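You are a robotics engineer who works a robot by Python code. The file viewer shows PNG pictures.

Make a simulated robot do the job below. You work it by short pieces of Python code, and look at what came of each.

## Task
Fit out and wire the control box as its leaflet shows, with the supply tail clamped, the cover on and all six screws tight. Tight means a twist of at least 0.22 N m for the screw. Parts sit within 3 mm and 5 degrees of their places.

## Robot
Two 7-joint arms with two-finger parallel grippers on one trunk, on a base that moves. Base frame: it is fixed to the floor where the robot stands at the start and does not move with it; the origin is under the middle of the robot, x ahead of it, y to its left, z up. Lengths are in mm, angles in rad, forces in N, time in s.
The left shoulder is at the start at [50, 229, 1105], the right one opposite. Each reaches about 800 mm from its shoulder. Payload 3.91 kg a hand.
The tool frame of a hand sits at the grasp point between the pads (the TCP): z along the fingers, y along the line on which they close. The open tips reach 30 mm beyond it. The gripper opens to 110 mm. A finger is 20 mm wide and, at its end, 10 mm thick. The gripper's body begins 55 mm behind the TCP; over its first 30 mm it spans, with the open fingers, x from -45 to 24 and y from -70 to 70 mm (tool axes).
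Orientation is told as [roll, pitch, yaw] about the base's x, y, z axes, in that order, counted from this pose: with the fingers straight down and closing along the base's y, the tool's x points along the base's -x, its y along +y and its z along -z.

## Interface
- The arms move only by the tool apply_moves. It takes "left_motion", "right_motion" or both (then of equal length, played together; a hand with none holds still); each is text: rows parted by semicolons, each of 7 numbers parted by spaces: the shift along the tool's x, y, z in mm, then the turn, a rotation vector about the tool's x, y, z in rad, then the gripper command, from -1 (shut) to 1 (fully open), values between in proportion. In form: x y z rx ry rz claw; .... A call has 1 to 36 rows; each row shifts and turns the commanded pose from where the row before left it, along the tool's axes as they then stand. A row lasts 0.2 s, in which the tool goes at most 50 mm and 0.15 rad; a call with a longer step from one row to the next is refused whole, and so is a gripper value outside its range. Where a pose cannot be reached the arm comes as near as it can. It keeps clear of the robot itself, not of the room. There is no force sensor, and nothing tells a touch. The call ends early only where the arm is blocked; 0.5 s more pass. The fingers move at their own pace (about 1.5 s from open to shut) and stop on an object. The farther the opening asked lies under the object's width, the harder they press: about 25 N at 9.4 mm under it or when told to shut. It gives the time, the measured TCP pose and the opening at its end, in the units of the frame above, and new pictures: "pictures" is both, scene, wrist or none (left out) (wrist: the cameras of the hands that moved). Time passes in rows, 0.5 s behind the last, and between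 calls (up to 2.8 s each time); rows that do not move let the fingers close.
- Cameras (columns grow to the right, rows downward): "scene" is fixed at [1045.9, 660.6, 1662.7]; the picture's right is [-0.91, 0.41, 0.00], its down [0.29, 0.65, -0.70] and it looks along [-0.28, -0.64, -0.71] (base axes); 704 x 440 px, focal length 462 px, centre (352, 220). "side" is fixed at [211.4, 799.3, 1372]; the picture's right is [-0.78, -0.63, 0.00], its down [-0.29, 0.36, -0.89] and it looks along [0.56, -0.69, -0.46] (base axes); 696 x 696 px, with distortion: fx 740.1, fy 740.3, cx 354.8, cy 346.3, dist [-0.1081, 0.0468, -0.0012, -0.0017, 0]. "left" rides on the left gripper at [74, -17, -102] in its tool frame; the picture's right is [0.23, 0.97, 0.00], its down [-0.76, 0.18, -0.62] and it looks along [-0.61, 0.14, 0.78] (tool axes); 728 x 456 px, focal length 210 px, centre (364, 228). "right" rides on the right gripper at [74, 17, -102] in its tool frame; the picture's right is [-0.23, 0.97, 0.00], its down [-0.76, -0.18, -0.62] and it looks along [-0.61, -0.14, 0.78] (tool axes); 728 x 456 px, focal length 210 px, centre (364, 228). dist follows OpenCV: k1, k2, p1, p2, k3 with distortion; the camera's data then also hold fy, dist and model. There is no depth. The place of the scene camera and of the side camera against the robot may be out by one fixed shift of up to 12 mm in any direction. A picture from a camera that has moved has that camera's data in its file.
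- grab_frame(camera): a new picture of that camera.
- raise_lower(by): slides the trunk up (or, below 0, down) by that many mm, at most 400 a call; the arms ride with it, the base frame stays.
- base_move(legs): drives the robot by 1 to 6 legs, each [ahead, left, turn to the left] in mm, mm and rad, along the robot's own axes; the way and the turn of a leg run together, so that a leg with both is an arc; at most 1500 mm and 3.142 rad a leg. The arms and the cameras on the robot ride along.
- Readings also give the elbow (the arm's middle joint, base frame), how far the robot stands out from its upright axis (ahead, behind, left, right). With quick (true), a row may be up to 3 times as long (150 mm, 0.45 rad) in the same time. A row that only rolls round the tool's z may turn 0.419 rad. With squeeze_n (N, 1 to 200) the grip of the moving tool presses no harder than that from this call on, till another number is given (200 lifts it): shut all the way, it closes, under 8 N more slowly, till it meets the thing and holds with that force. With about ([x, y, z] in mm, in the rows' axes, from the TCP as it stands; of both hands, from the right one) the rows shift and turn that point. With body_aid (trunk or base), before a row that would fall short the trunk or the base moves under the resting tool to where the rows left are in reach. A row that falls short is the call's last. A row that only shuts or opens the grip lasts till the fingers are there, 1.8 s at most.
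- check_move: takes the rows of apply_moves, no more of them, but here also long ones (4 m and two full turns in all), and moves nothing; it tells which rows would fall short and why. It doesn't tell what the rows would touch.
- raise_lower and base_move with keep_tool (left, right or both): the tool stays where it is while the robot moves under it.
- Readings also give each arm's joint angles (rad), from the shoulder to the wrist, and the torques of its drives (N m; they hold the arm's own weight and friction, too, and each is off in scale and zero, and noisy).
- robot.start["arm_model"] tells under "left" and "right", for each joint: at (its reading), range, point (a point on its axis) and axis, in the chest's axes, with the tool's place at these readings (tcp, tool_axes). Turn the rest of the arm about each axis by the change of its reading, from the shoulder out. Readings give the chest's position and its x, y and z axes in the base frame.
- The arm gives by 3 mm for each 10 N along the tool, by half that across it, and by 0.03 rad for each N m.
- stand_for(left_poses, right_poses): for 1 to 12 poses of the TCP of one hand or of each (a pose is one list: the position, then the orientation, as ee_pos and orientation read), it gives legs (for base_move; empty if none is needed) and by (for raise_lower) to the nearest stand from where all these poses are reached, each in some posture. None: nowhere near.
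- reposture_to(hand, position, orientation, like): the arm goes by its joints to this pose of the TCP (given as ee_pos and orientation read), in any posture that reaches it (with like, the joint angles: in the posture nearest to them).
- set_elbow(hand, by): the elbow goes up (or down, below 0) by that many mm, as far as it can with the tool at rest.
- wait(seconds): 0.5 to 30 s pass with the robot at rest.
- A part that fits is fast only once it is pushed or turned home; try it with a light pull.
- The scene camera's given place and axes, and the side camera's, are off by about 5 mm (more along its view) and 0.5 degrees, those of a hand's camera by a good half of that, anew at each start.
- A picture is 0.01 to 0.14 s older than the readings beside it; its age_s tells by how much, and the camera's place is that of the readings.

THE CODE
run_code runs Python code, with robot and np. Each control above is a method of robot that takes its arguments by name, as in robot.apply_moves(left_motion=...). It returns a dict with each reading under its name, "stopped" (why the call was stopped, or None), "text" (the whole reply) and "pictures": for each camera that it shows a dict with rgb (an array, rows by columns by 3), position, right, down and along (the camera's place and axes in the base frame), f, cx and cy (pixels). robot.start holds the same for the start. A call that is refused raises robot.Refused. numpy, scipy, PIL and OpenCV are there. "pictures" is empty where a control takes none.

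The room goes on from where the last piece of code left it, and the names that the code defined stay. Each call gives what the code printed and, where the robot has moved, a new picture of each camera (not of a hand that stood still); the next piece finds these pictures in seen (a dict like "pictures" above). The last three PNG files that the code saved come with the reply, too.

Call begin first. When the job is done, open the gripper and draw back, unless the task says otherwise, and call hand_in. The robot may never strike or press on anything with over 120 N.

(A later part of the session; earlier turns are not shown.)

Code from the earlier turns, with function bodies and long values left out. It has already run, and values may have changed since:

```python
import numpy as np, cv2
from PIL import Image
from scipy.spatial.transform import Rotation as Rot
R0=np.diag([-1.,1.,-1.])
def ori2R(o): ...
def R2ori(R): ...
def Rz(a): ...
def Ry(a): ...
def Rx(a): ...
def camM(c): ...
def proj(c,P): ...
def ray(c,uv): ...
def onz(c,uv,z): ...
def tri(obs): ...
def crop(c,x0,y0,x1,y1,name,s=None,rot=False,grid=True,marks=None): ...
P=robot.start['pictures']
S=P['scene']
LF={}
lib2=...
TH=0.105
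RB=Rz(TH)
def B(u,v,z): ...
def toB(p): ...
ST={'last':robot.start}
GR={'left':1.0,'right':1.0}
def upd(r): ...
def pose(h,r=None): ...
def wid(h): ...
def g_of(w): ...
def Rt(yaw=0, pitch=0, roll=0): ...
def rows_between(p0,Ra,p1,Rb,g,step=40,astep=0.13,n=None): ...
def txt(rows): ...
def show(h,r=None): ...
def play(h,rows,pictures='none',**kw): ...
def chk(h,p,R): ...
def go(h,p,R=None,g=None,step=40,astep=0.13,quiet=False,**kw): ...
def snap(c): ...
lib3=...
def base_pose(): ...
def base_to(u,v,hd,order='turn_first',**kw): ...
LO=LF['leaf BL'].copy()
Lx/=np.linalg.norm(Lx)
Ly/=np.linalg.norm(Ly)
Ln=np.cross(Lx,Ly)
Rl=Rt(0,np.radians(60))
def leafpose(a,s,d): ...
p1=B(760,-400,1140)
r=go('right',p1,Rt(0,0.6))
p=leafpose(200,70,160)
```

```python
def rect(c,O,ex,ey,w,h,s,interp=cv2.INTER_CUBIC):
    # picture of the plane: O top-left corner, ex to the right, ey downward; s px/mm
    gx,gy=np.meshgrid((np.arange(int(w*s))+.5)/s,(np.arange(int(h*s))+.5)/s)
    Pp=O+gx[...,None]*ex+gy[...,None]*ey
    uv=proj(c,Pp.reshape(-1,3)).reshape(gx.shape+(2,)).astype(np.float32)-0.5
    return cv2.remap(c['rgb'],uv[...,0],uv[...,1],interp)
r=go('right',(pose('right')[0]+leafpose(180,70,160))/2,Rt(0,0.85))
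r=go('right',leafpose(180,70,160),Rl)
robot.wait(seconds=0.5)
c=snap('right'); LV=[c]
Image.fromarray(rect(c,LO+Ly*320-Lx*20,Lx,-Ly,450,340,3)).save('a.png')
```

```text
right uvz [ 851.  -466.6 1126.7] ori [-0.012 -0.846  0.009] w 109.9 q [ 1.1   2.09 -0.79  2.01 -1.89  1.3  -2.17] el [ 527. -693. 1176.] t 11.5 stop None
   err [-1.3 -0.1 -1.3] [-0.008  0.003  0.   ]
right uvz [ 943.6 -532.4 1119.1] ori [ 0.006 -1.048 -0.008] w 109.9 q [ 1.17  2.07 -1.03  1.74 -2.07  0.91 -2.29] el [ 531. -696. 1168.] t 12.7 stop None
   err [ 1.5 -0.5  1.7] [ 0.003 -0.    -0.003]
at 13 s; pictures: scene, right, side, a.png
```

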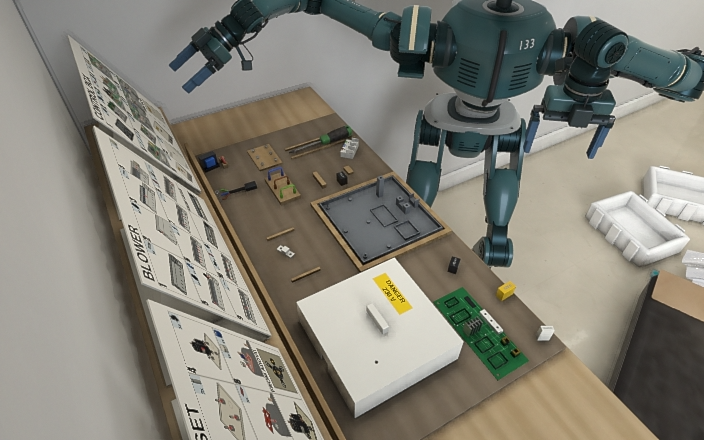

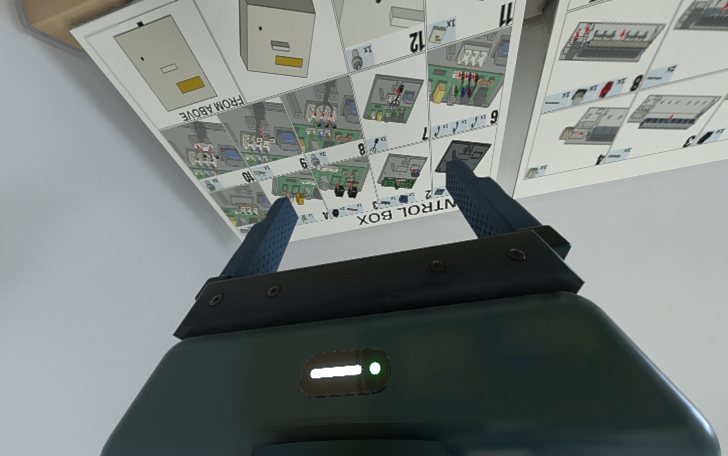

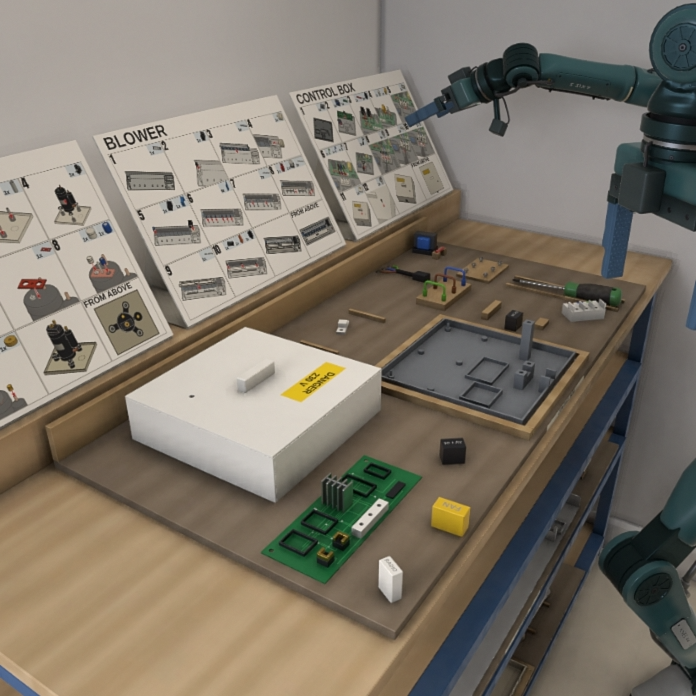

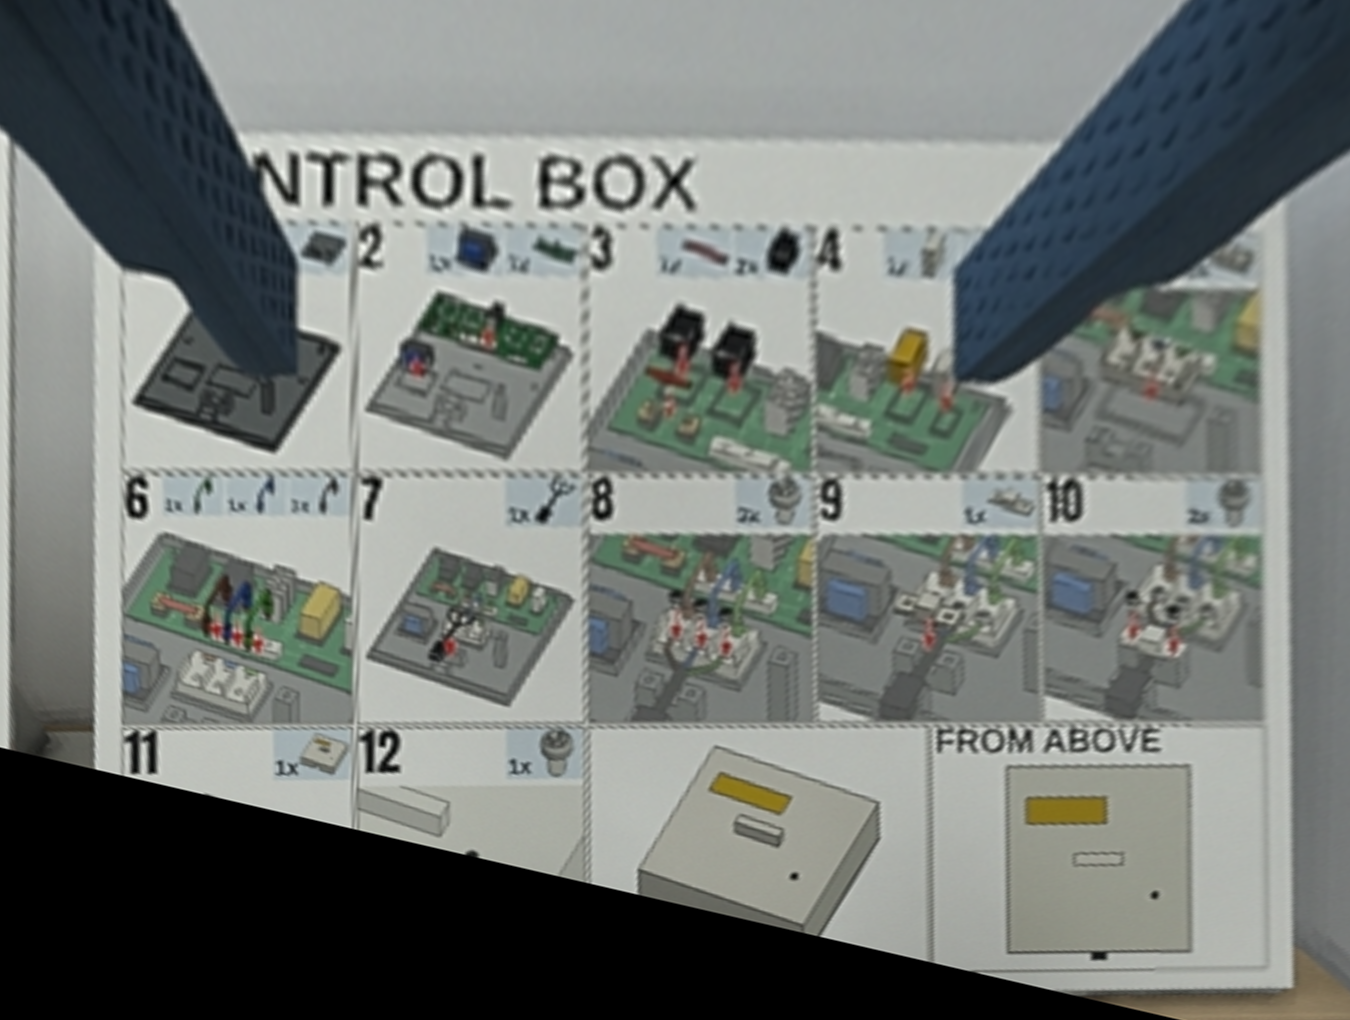

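```python
def leafshot(a,s,d,name,w=240,h=100,s0=None):
    p=leafpose(a,s,d)
    t=chk('right',p,Rl)['text']
    if 'every row' not in t: print(t); return
    go('right',p,Rl,step=30); upd(robot.wait(seconds=0.5))
    c=snap('right'); LV.append(c)
    s0=s+70 if s0 is None else s0
    Image.fromarray(rect(c,LO+Ly*s0+Lx*(a-w/2+10),Lx,-Ly,w,h,6)).save(name)
leafshot(90,175,70,'a.png',s0=255)
leafshot(200,175,70,'b.png',s0=255)
leafshot(290,175,70,'c.png',s0=255)
```

```text
right uvz [1070.8 -442.2 1161.6] ori [ 0.009 -1.043 -0.008] w 109.9 q [ 1.25  1.32 -0.51  1.08 -2.49  1.2  -2.72] el [ 670. -543. 1098.] t 14.9 stop None
   err [-3.3  1.7 -1.2] [ 0.004  0.005 -0.   ]
right uvz [1072.4 -554.8 1162.8] ori [-0.008 -1.044  0.009] w 109.9 q [ 1.19  1.5  -0.47  0.94 -2.26  1.08 -2.96] el [ 649. -590. 1112.] t 16.6 stop None
   err [ 0.3 -1.  -1.1] [-0.004  0.003  0.002]
right hand would fall short: row 1, 2 (row 1: joint 7 at its end (1 is at the shoulder); short by 18.0 mm and 0.0 rad; another posture of the arm reaches the last pose; with body_aid the robot looks for a place from which the rows are in reach)
at 17 s; pictures: scene, right, side, a.png, b.png
```

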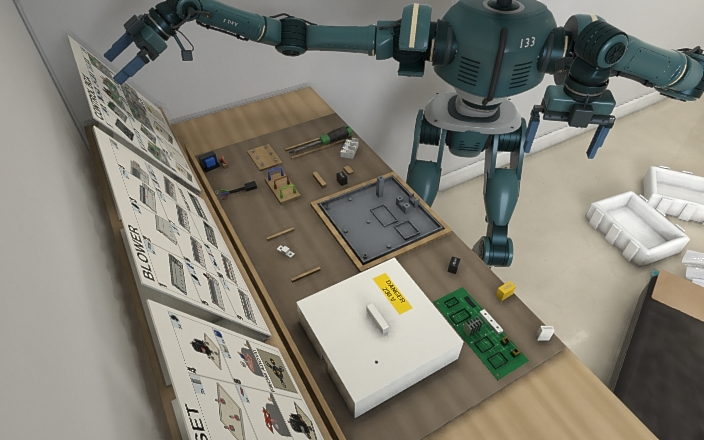

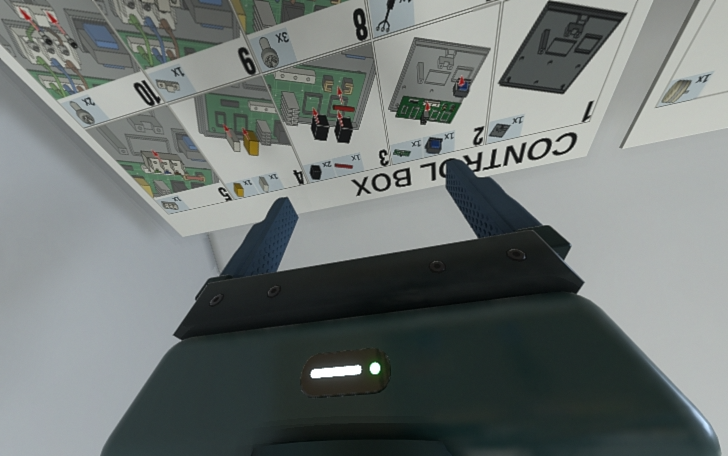

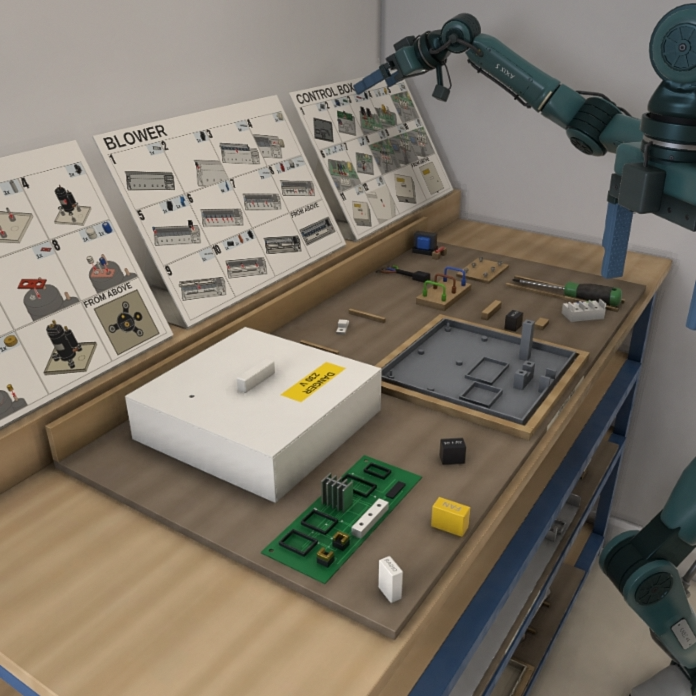

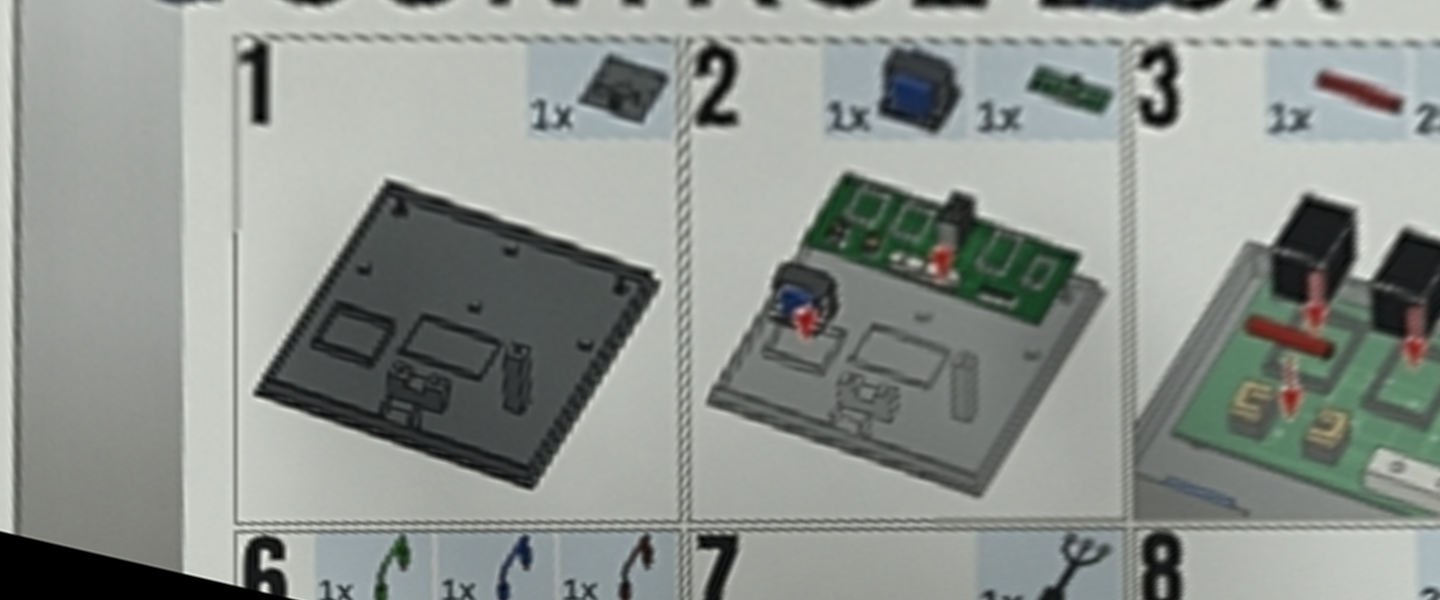

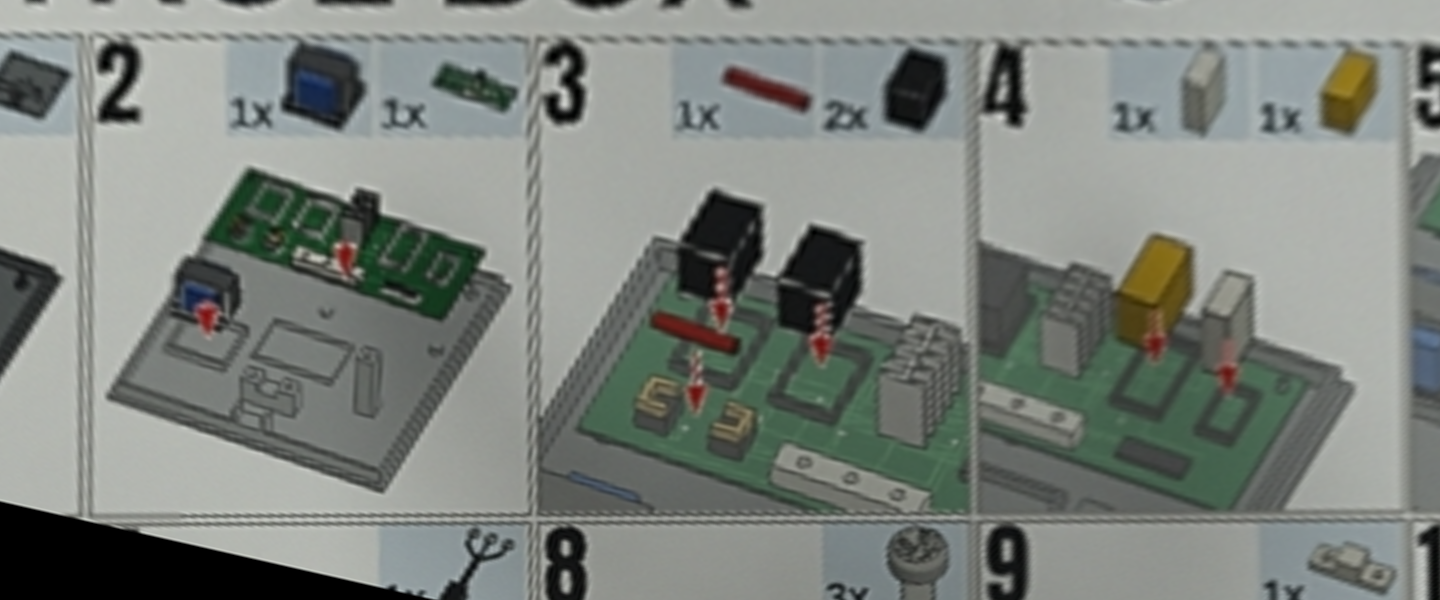

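```python
def leafshot2(a,s,d,roll,name,box):
    R=Rl@Rz(roll)
    p=LO+Lx*a+Ly*s+Ln*(d+102)-R@np.array([74,17,-102.])
    t=chk('right',p,R)['text']
    if 'every row' not in t: print(t); return
    go('right',p,R,step=30); upd(robot.wait(seconds=0.5))
    c=snap('right'); LV.append(c)
    a0,s0,w,h=box
    Image.fromarray(rect(c,LO+Ly*s0+Lx*a0,Lx,-Ly,w,h,8)).save(name)
leafshot2(305,190,62,0.45,'a.png',(245,255,170,100))
leafshot2(305,105,62,0.45,'b.png',(245,170,170,100))
leafshot2(205,105,62,0.3,'c.png',(95,170,170,100))
```

```text
right hand would fall short: row 4 (row 4: joint 1, 7 at its end (1 is at the shoulder); short by 35.0 mm and 0.105 rad; the last pose is in reach with the trunk moved by 50.0 mm; with body_aid the robot looks for a place from which the rows are in reach)
right uvz [1035.5 -704.3 1089.1] ori [ 0.657 -0.898 -0.779] w 109.9 q [ 1.18  1.9  -1.16  0.92 -1.42  0.62 -2.77] el [ 574. -668. 1148.] t 18.7 stop None
   err [0.5 0.1 2. ] [ 0.003 -0.007 -0.002]
right uvz [1039.6 -595.4 1091.6] ori [ 0.476 -0.971 -0.552] w 109.9 q [ 1.02  1.88 -1.02  1.21 -1.83  0.66 -2.37] el [ 581. -661. 1163.] t 20.4 stop None
   err [-0.4 -0.4 -0.1] [0.003 0.002 0.004]
at 21 s; pictures: scene, right, side, b.png, c.png
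```

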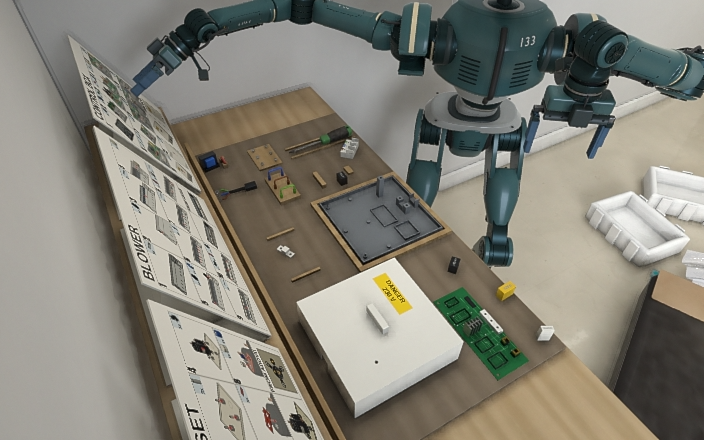

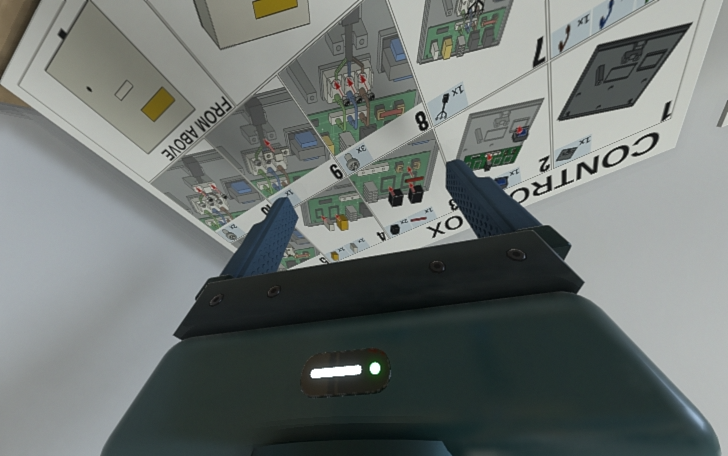

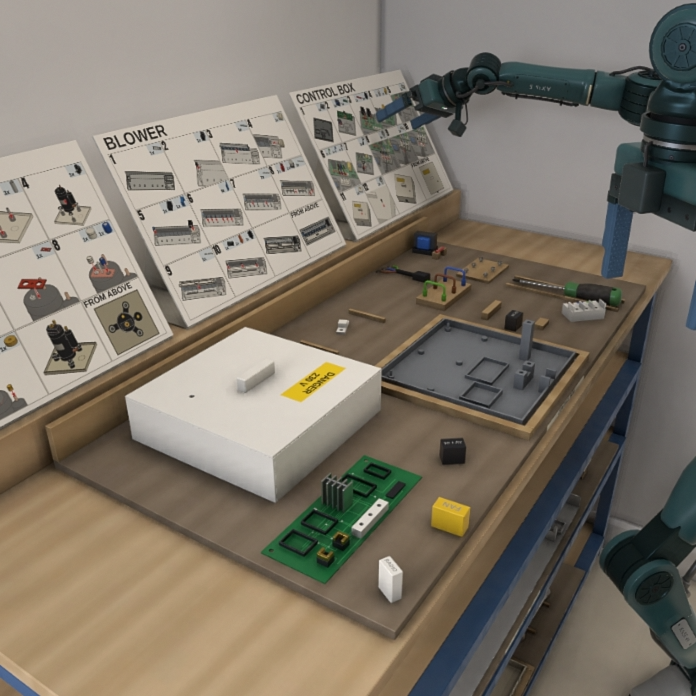

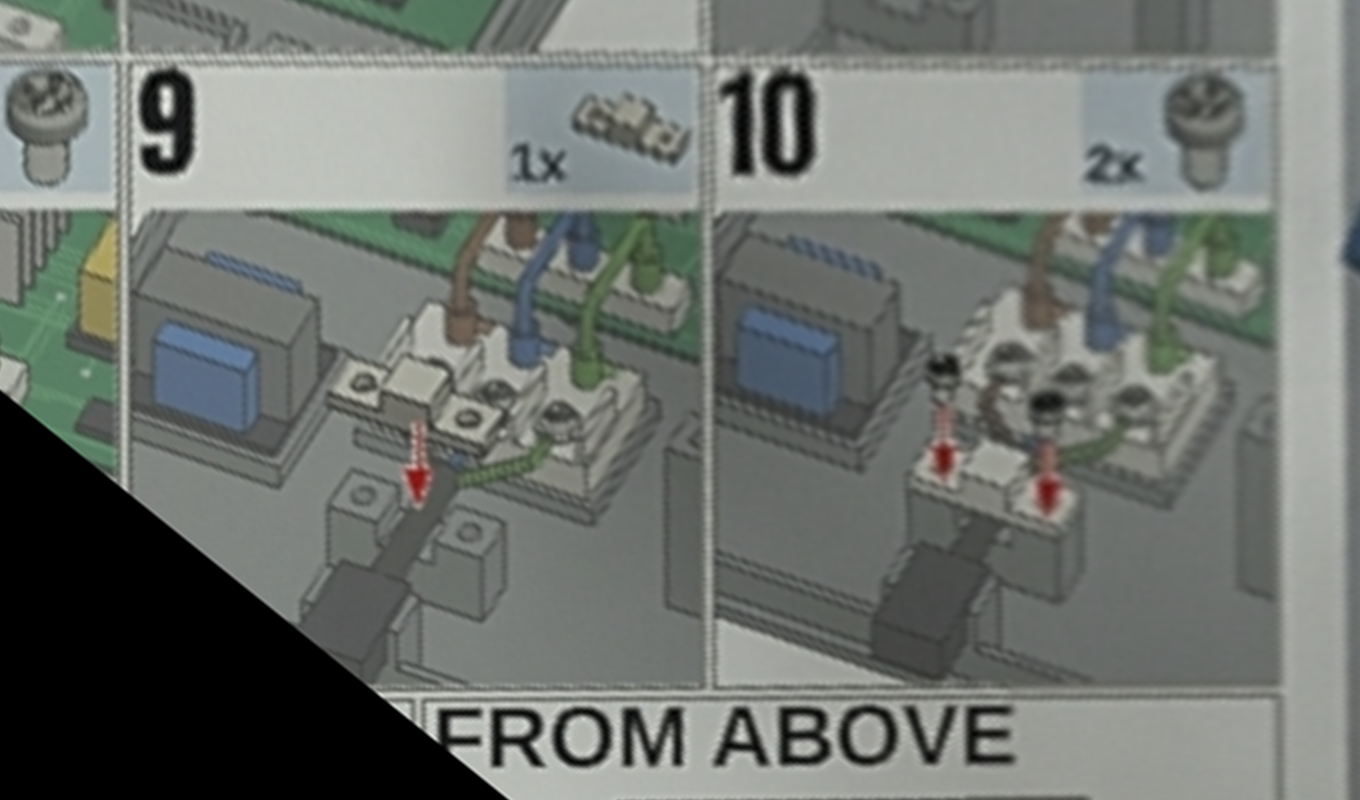

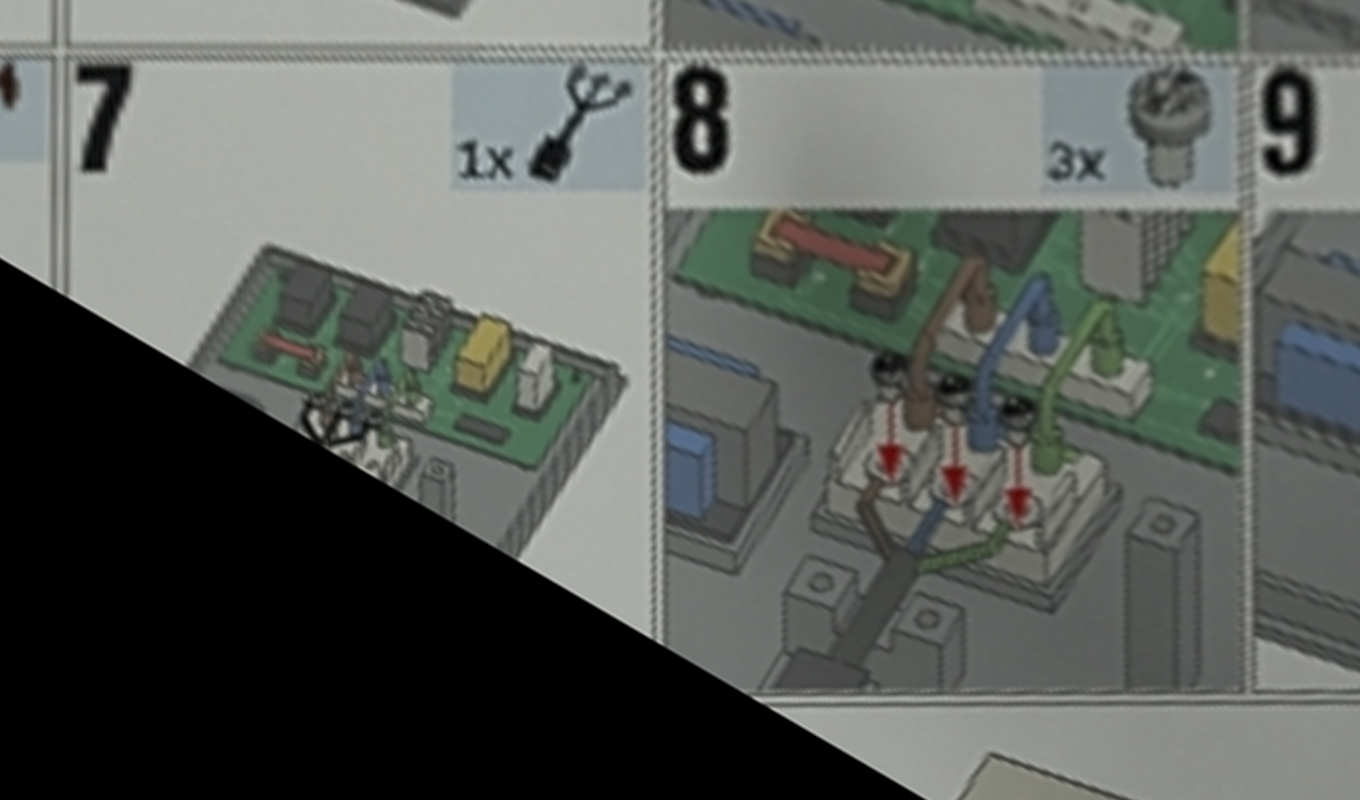

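```python
Image.fromarray(np.hstack([rect(LV[-2],LO+Ly*255+Lx*325,Lx,-Ly,85,100,8),rect(LV[2],LO+Ly*255+Lx*325,Lx,-Ly,85,100,8)])).save('a.png')
leafshot2(100,95,62,0.0,'b.png',(15,170,170,100))
leafshot2(130,15,66,0.0,'c.png',(15,90,170,100))
```

```text
right uvz [1040.7 -468.5 1089.2] ori [-0.017 -1.048  0.015] w 109.9 q [ 0.92  1.67 -0.74  1.35 -2.23  0.93 -2.35] el [ 624. -623. 1129.] t 22.3 stop None
   err [-0.3  0.4  0. ] [-0.008 -0.002  0.   ]
right uvz [ 997.3 -497.4 1020.5] ori [-1.000e-03 -1.042e+00  4.000e-03] w 109.9 q [ 0.9   1.9  -1.09  1.59 -2.31  0.69 -1.98] el [ 584. -660. 1164.] t 23.8 stop None
   err [ 0.1  1.5 -1.6] [-0.001  0.005  0.003]
at 24 s; pictures: scene, right, side, a.png, b.png, c.png
```

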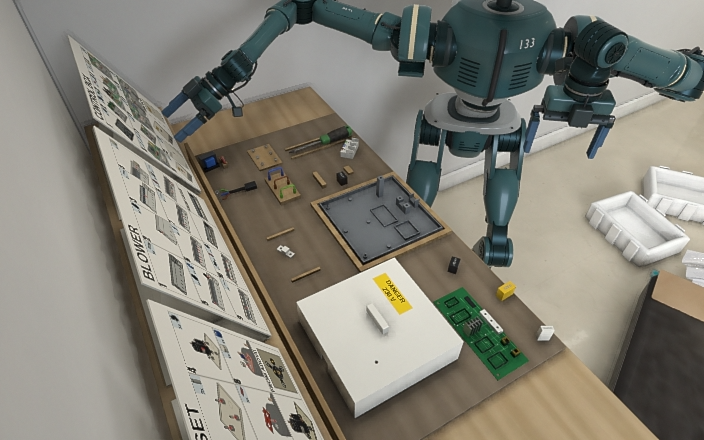

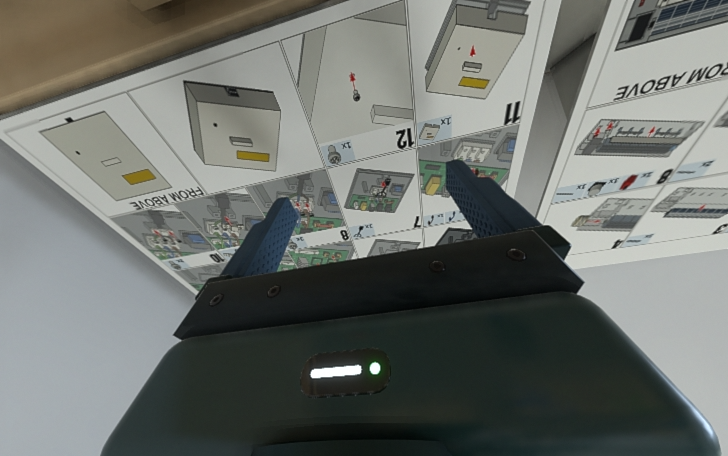

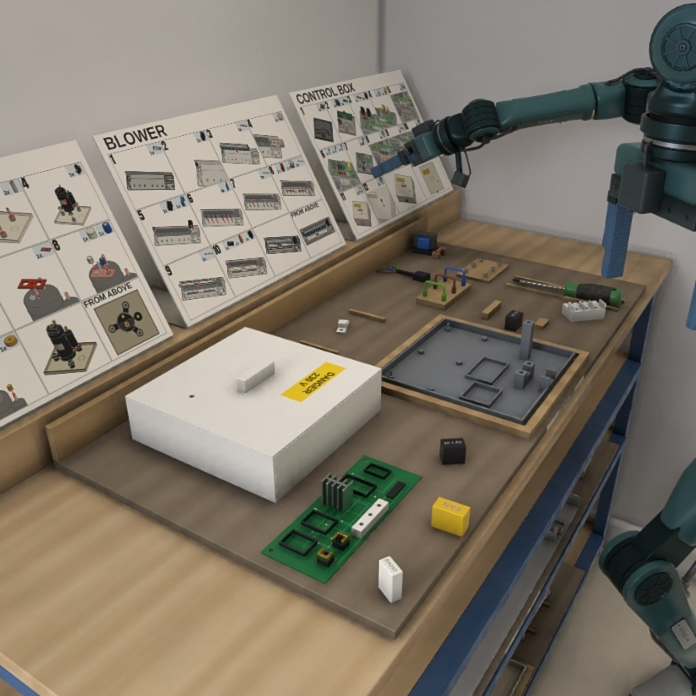

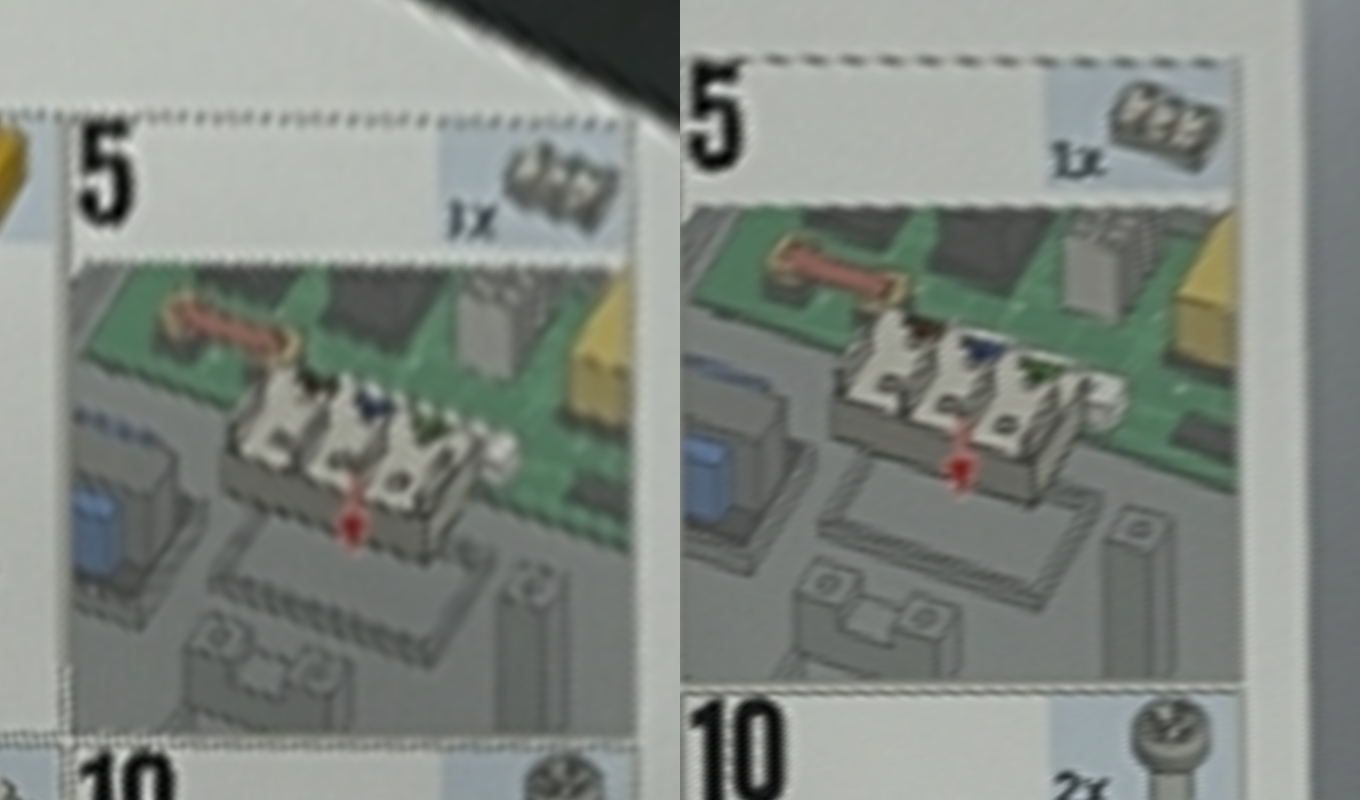

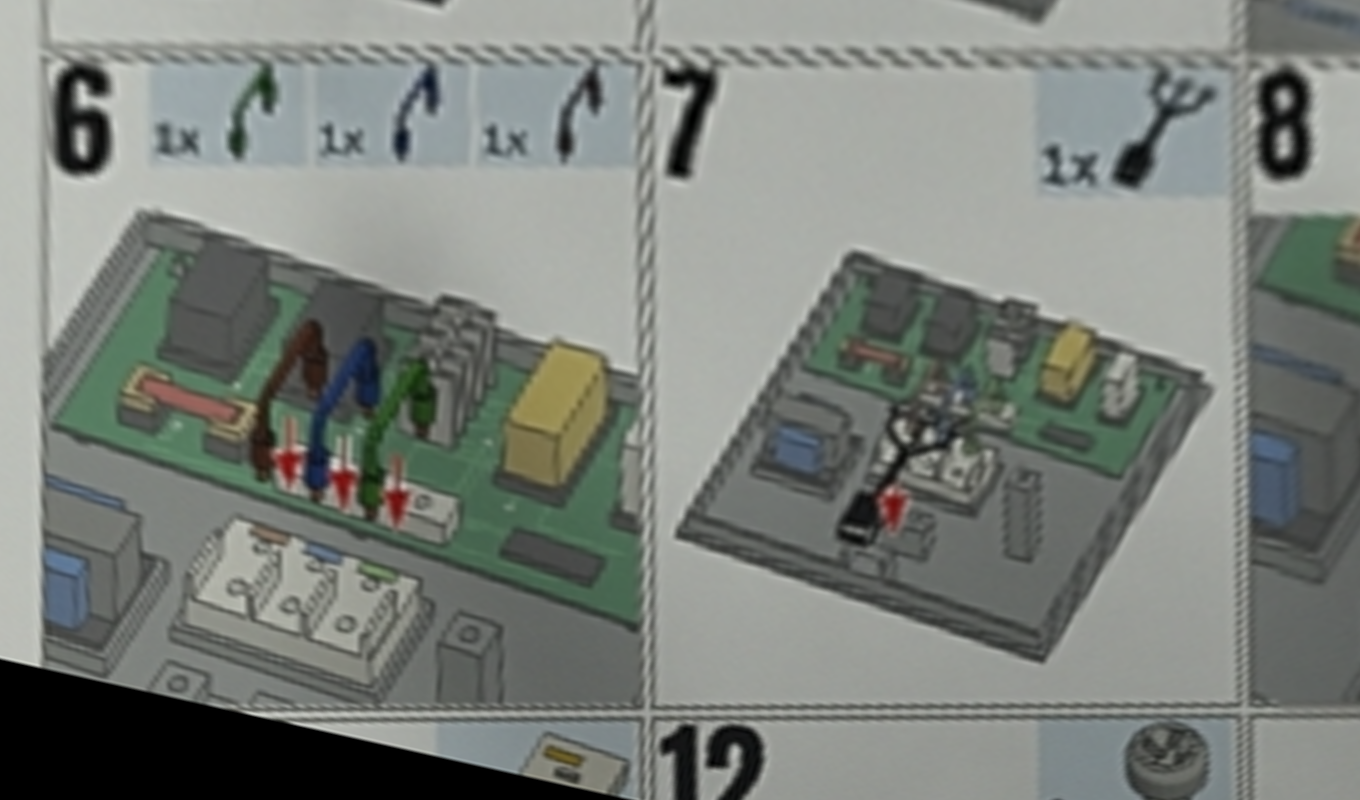

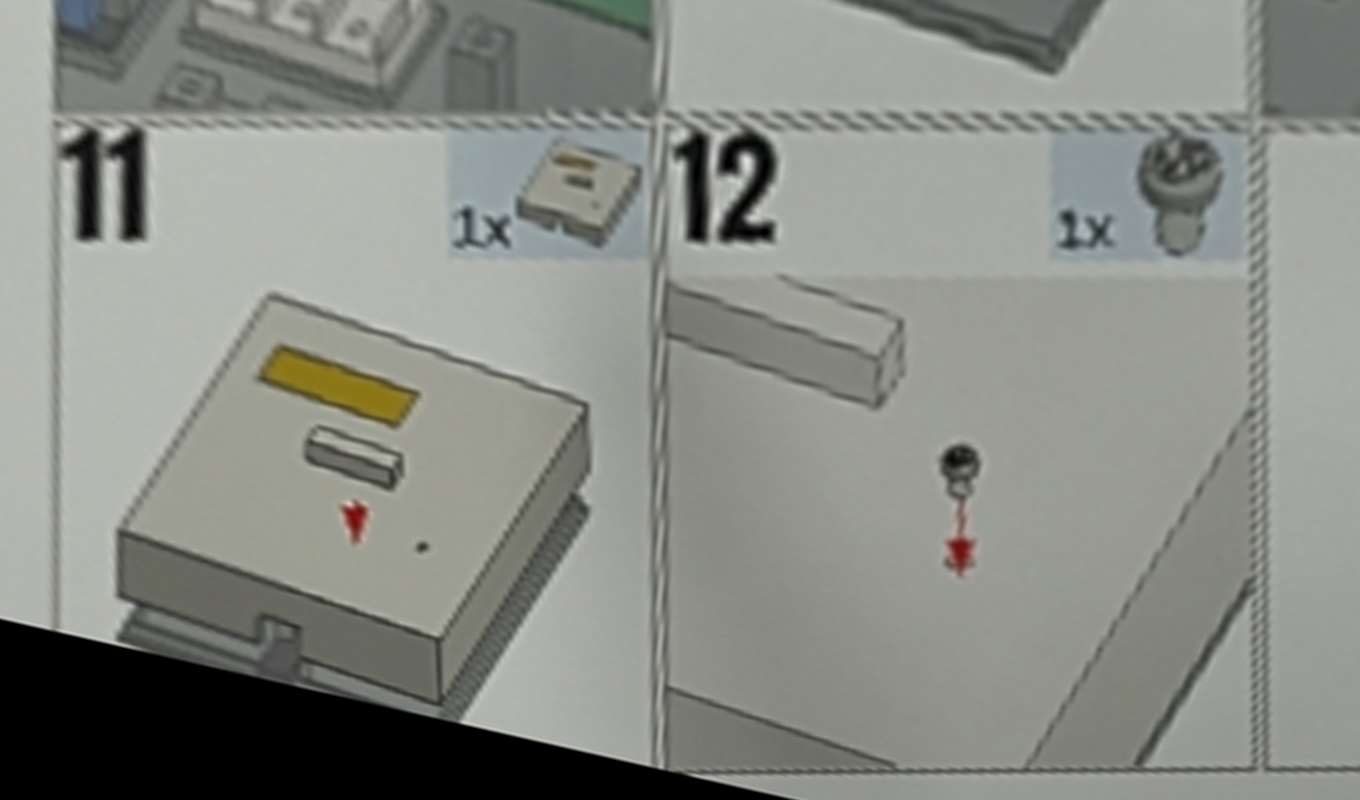

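```python
lib4=r'''
VIEWS=[]
def look(h,settle=0.5):
    if settle: upd(robot.wait(seconds=settle))
    r=robot.grab_frame(camera=h); c=r['pictures'][h]
    if 'left_ee_pos' in r: upd(r)
    c=dict(c); c['hand']=h; c['tcp'],c['R']=pose(h); c['id']=len(VIEWS); c['w']=wid(h); VIEWS.append(c); return c
EU=B(1,0,0); EV=B(0,1,0)
def ortho(c,u0,u1,v0,v1,z,s=None,name=None,marks=None,grid=True):
    # far (u1) at top, left (v1) at left
    if s is None: s=min(1400/(v1-v0),1100/(u1-u0))
    im=rect(c,B(u1,v1,z),-EV,-EU,v1-v0,u1-u0,s).copy()
    st=5 if s>=12 else 10 if s>=4.5 else (20 if s>=2.2 else 50)
    if grid:
      for v in range(int(-(-v0//st)*st),int(v1)+1,st):
        x=int((v1-v)*s); cv2.line(im,(x,0),(x,8),(255,255,0),1); cv2.putText(im,str(v),(x-16,20),0,0.38,(255,255,0),1)
      for u in range(int(-(-u0//st)*st),int(u1)+1,st):
        y=int((u1-u)*s); cv2.line(im,(0,y),(8,y),(255,255,0),1); cv2.putText(im,str(u),(10,y+4),0,0.38,(255,255,0),1)
      for v in range(int(-(-v0//st)*st),int(v1)+1,st):
        for u in range(int(-(-u0//st)*st),int(u1)+1,st):
            cv2.circle(im,(int((v1-v)*s),int((u1-u)*s)),1,(255,255,0),-1)
    if marks is not None:
        for m in marks: cv2.drawMarker(im,(int(round((v1-m[1])*s-.5)),int(round((u1-m[0])*s-.5))),(255,0,255),cv2.MARKER_CROSS,11,1)
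    if name: Image.fromarray(im).save(name)
    return im
'''
open('lib4.py','w').write(lib4); exec(lib4)
go('right',B(930,-480,1040),Rt(0,0.7))
p=B(950,-480,975); R=Rt(0,0.15)
print(chk('right',p,R)['text'])
go('right',p,R)
c=look('right')
ortho(c,800,1010,-600,-300,852,name='a.png')
r=robot.grab_frame(camera='right'); print(r.keys()); print(r['text'])
print({k:v for k,v in c.items() if k!='rgb'})
```

```text
right uvz [ 930.1 -481.8 1040.7] ori [ 0.002 -0.704 -0.003] w 109.9 q [ 0.85  1.97 -0.88  1.69 -1.83  1.04 -2.27] el [ 571. -662. 1187.] t 25.3 stop None
   err [ 0.1 -1.8  0.7] [ 0.002 -0.004 -0.002]
every row is in reach
right uvz [ 950.3 -480.2  975.7] ori [ 0.004 -0.15   0.002] w 109.9 q [ 0.86  1.49 -0.55  1.08 -1.83  1.68 -2.71] el [ 647. -587. 1093.] t 26.9 stop None
   err [ 0.3 -0.2  0.7] [0.004 0.    0.003]
dict_keys(['stopped', 'text', 'taken', 'pictures'])
taken
{'position': array([ 907.9, -369.8, 1066.1]), 'right': array([0.1193, 0.9922, 0.0373]), 'down': array([ 0.6744, -0.1085,  0.7303]), 'along': array([ 0.7287, -0.062 , -0.6821]), 'f': 209.7, 'cx': 364.0, 'cy': 228.0, 'age_s': 0.02, 'hand': 'right', 'tcp': array([ 995.6, -377.8,  975.6]), 'R': array([[-0.98307227, -0.10610056,  0.14937062],
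       [-0.10459771,  0.99435344,  0.01790414],
       [-0.15042683,  0.00197724, -0.98861917]]), 'id': 0, 'w': 109.9}
at 27 s; pictures: scene, right, side, a.png
```

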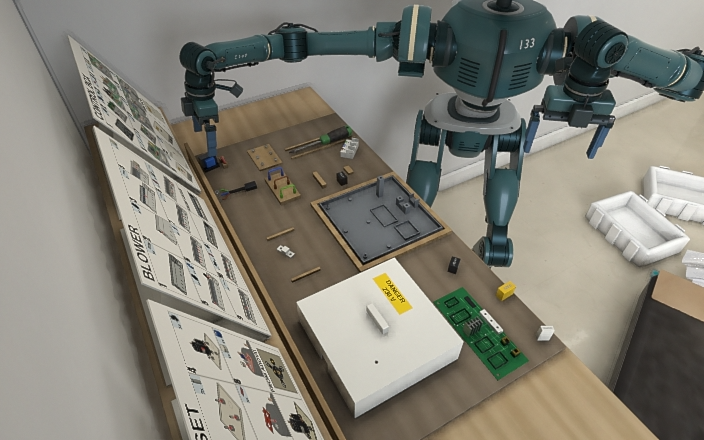

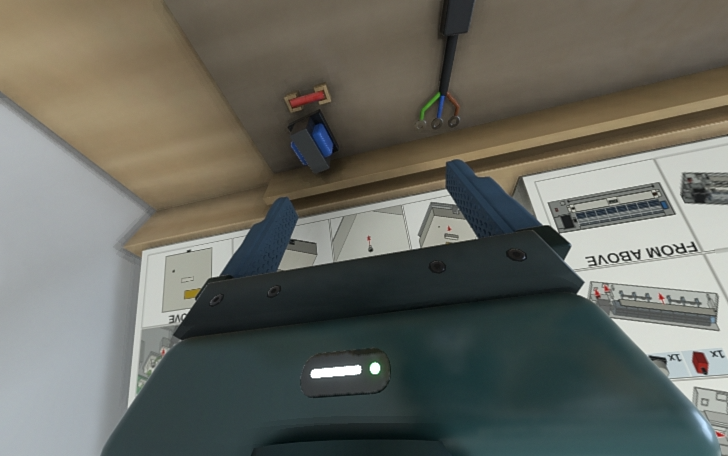

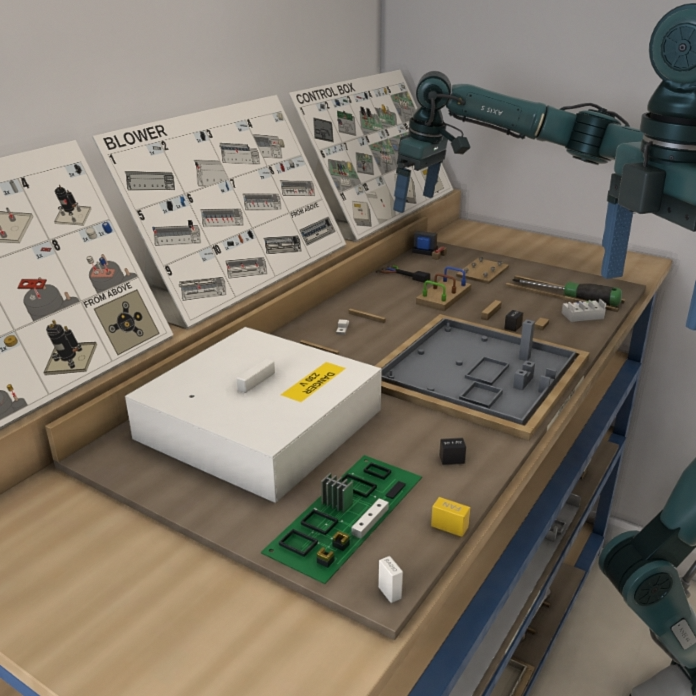

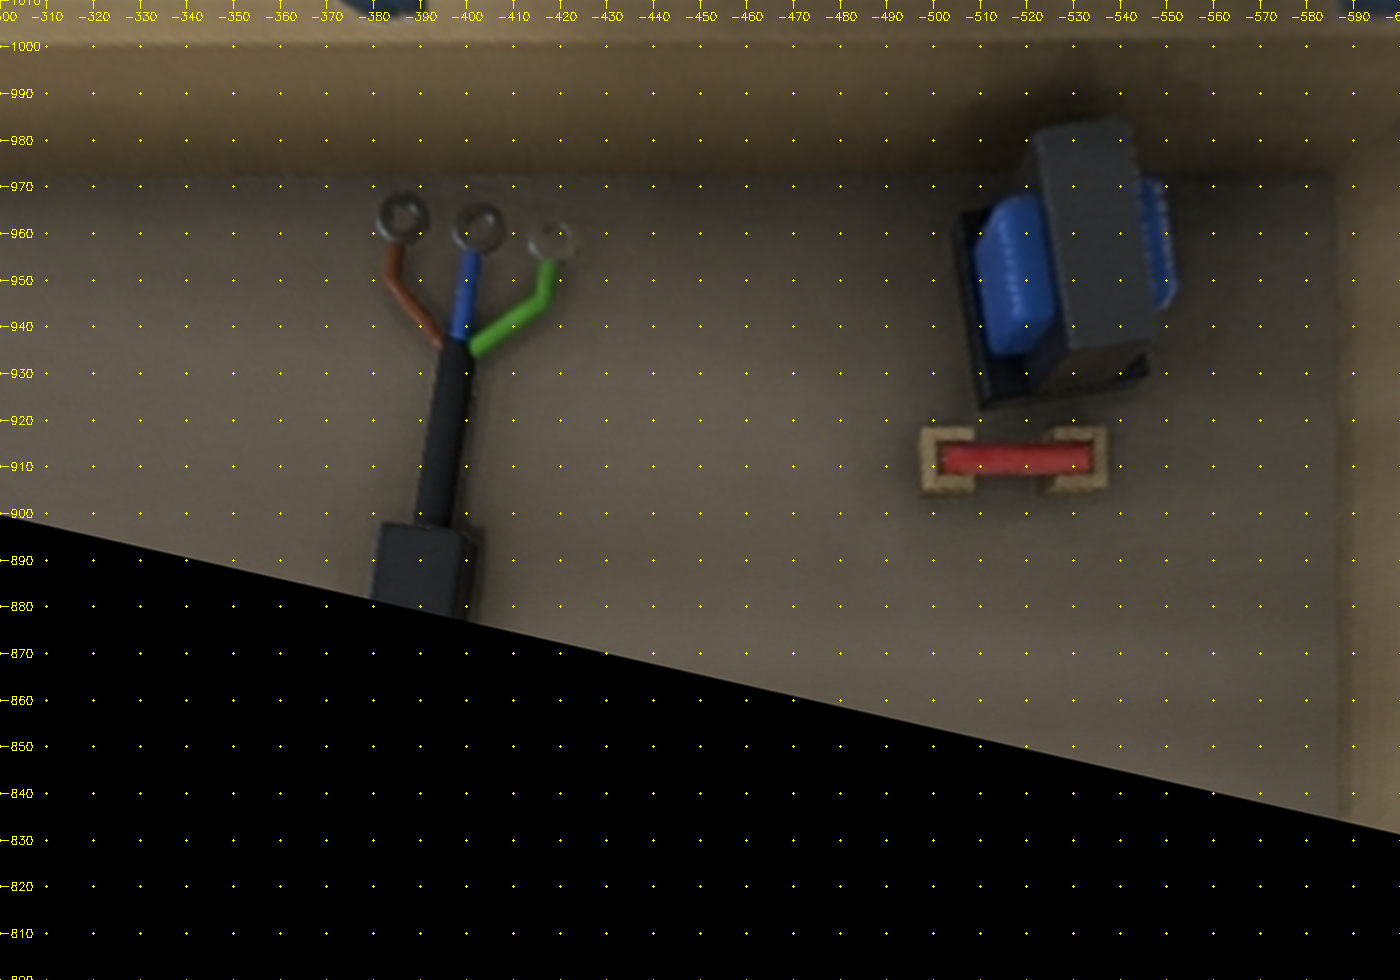

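```python
go('right',B(840,-450,965),Rt(0,0),quiet=True); c=look('right'); show('right')
ortho(c,730,930,-560,-280,855,name='a.png')
go('right',B(720,-450,965),Rt(0,0),quiet=True); c=look('right'); show('right')
ortho(c,600,800,-540,-240,855,name='b.png')
go('right',B(610,-420,965),Rt(0.3,0),quiet=True); c=look('right'); show('right')
ortho(c,490,690,-540,-240,855,name='c.png')
```

```text
right uvz [ 840.8 -450.3  964.7] ori [0.004 0.001 0.001] w 109.9 q [ 0.71  1.81 -0.76  1.57 -1.39  1.53 -2.4 ] el [ 606. -639. 1159.] t 29.0 stop None
right uvz [ 718.8 -450.5  963.9] ori [-0.005  0.     0.   ] w 109.9 q [ 0.84  2.12 -0.97  2.09 -1.28  1.36 -2.19] el [ 535. -678. 1214.] t 30.7 stop None
right uvz [ 609.8 -418.7  967.7] ori [ 0.001 -0.004  0.295] w 109.9 q [ 0.92  2.23 -0.93  2.49 -1.26  1.32 -2.18] el [ 501. -691. 1226.] t 32.2 stop None
at 32 s; pictures: scene, right, side, a.png, b.png, c.png
```

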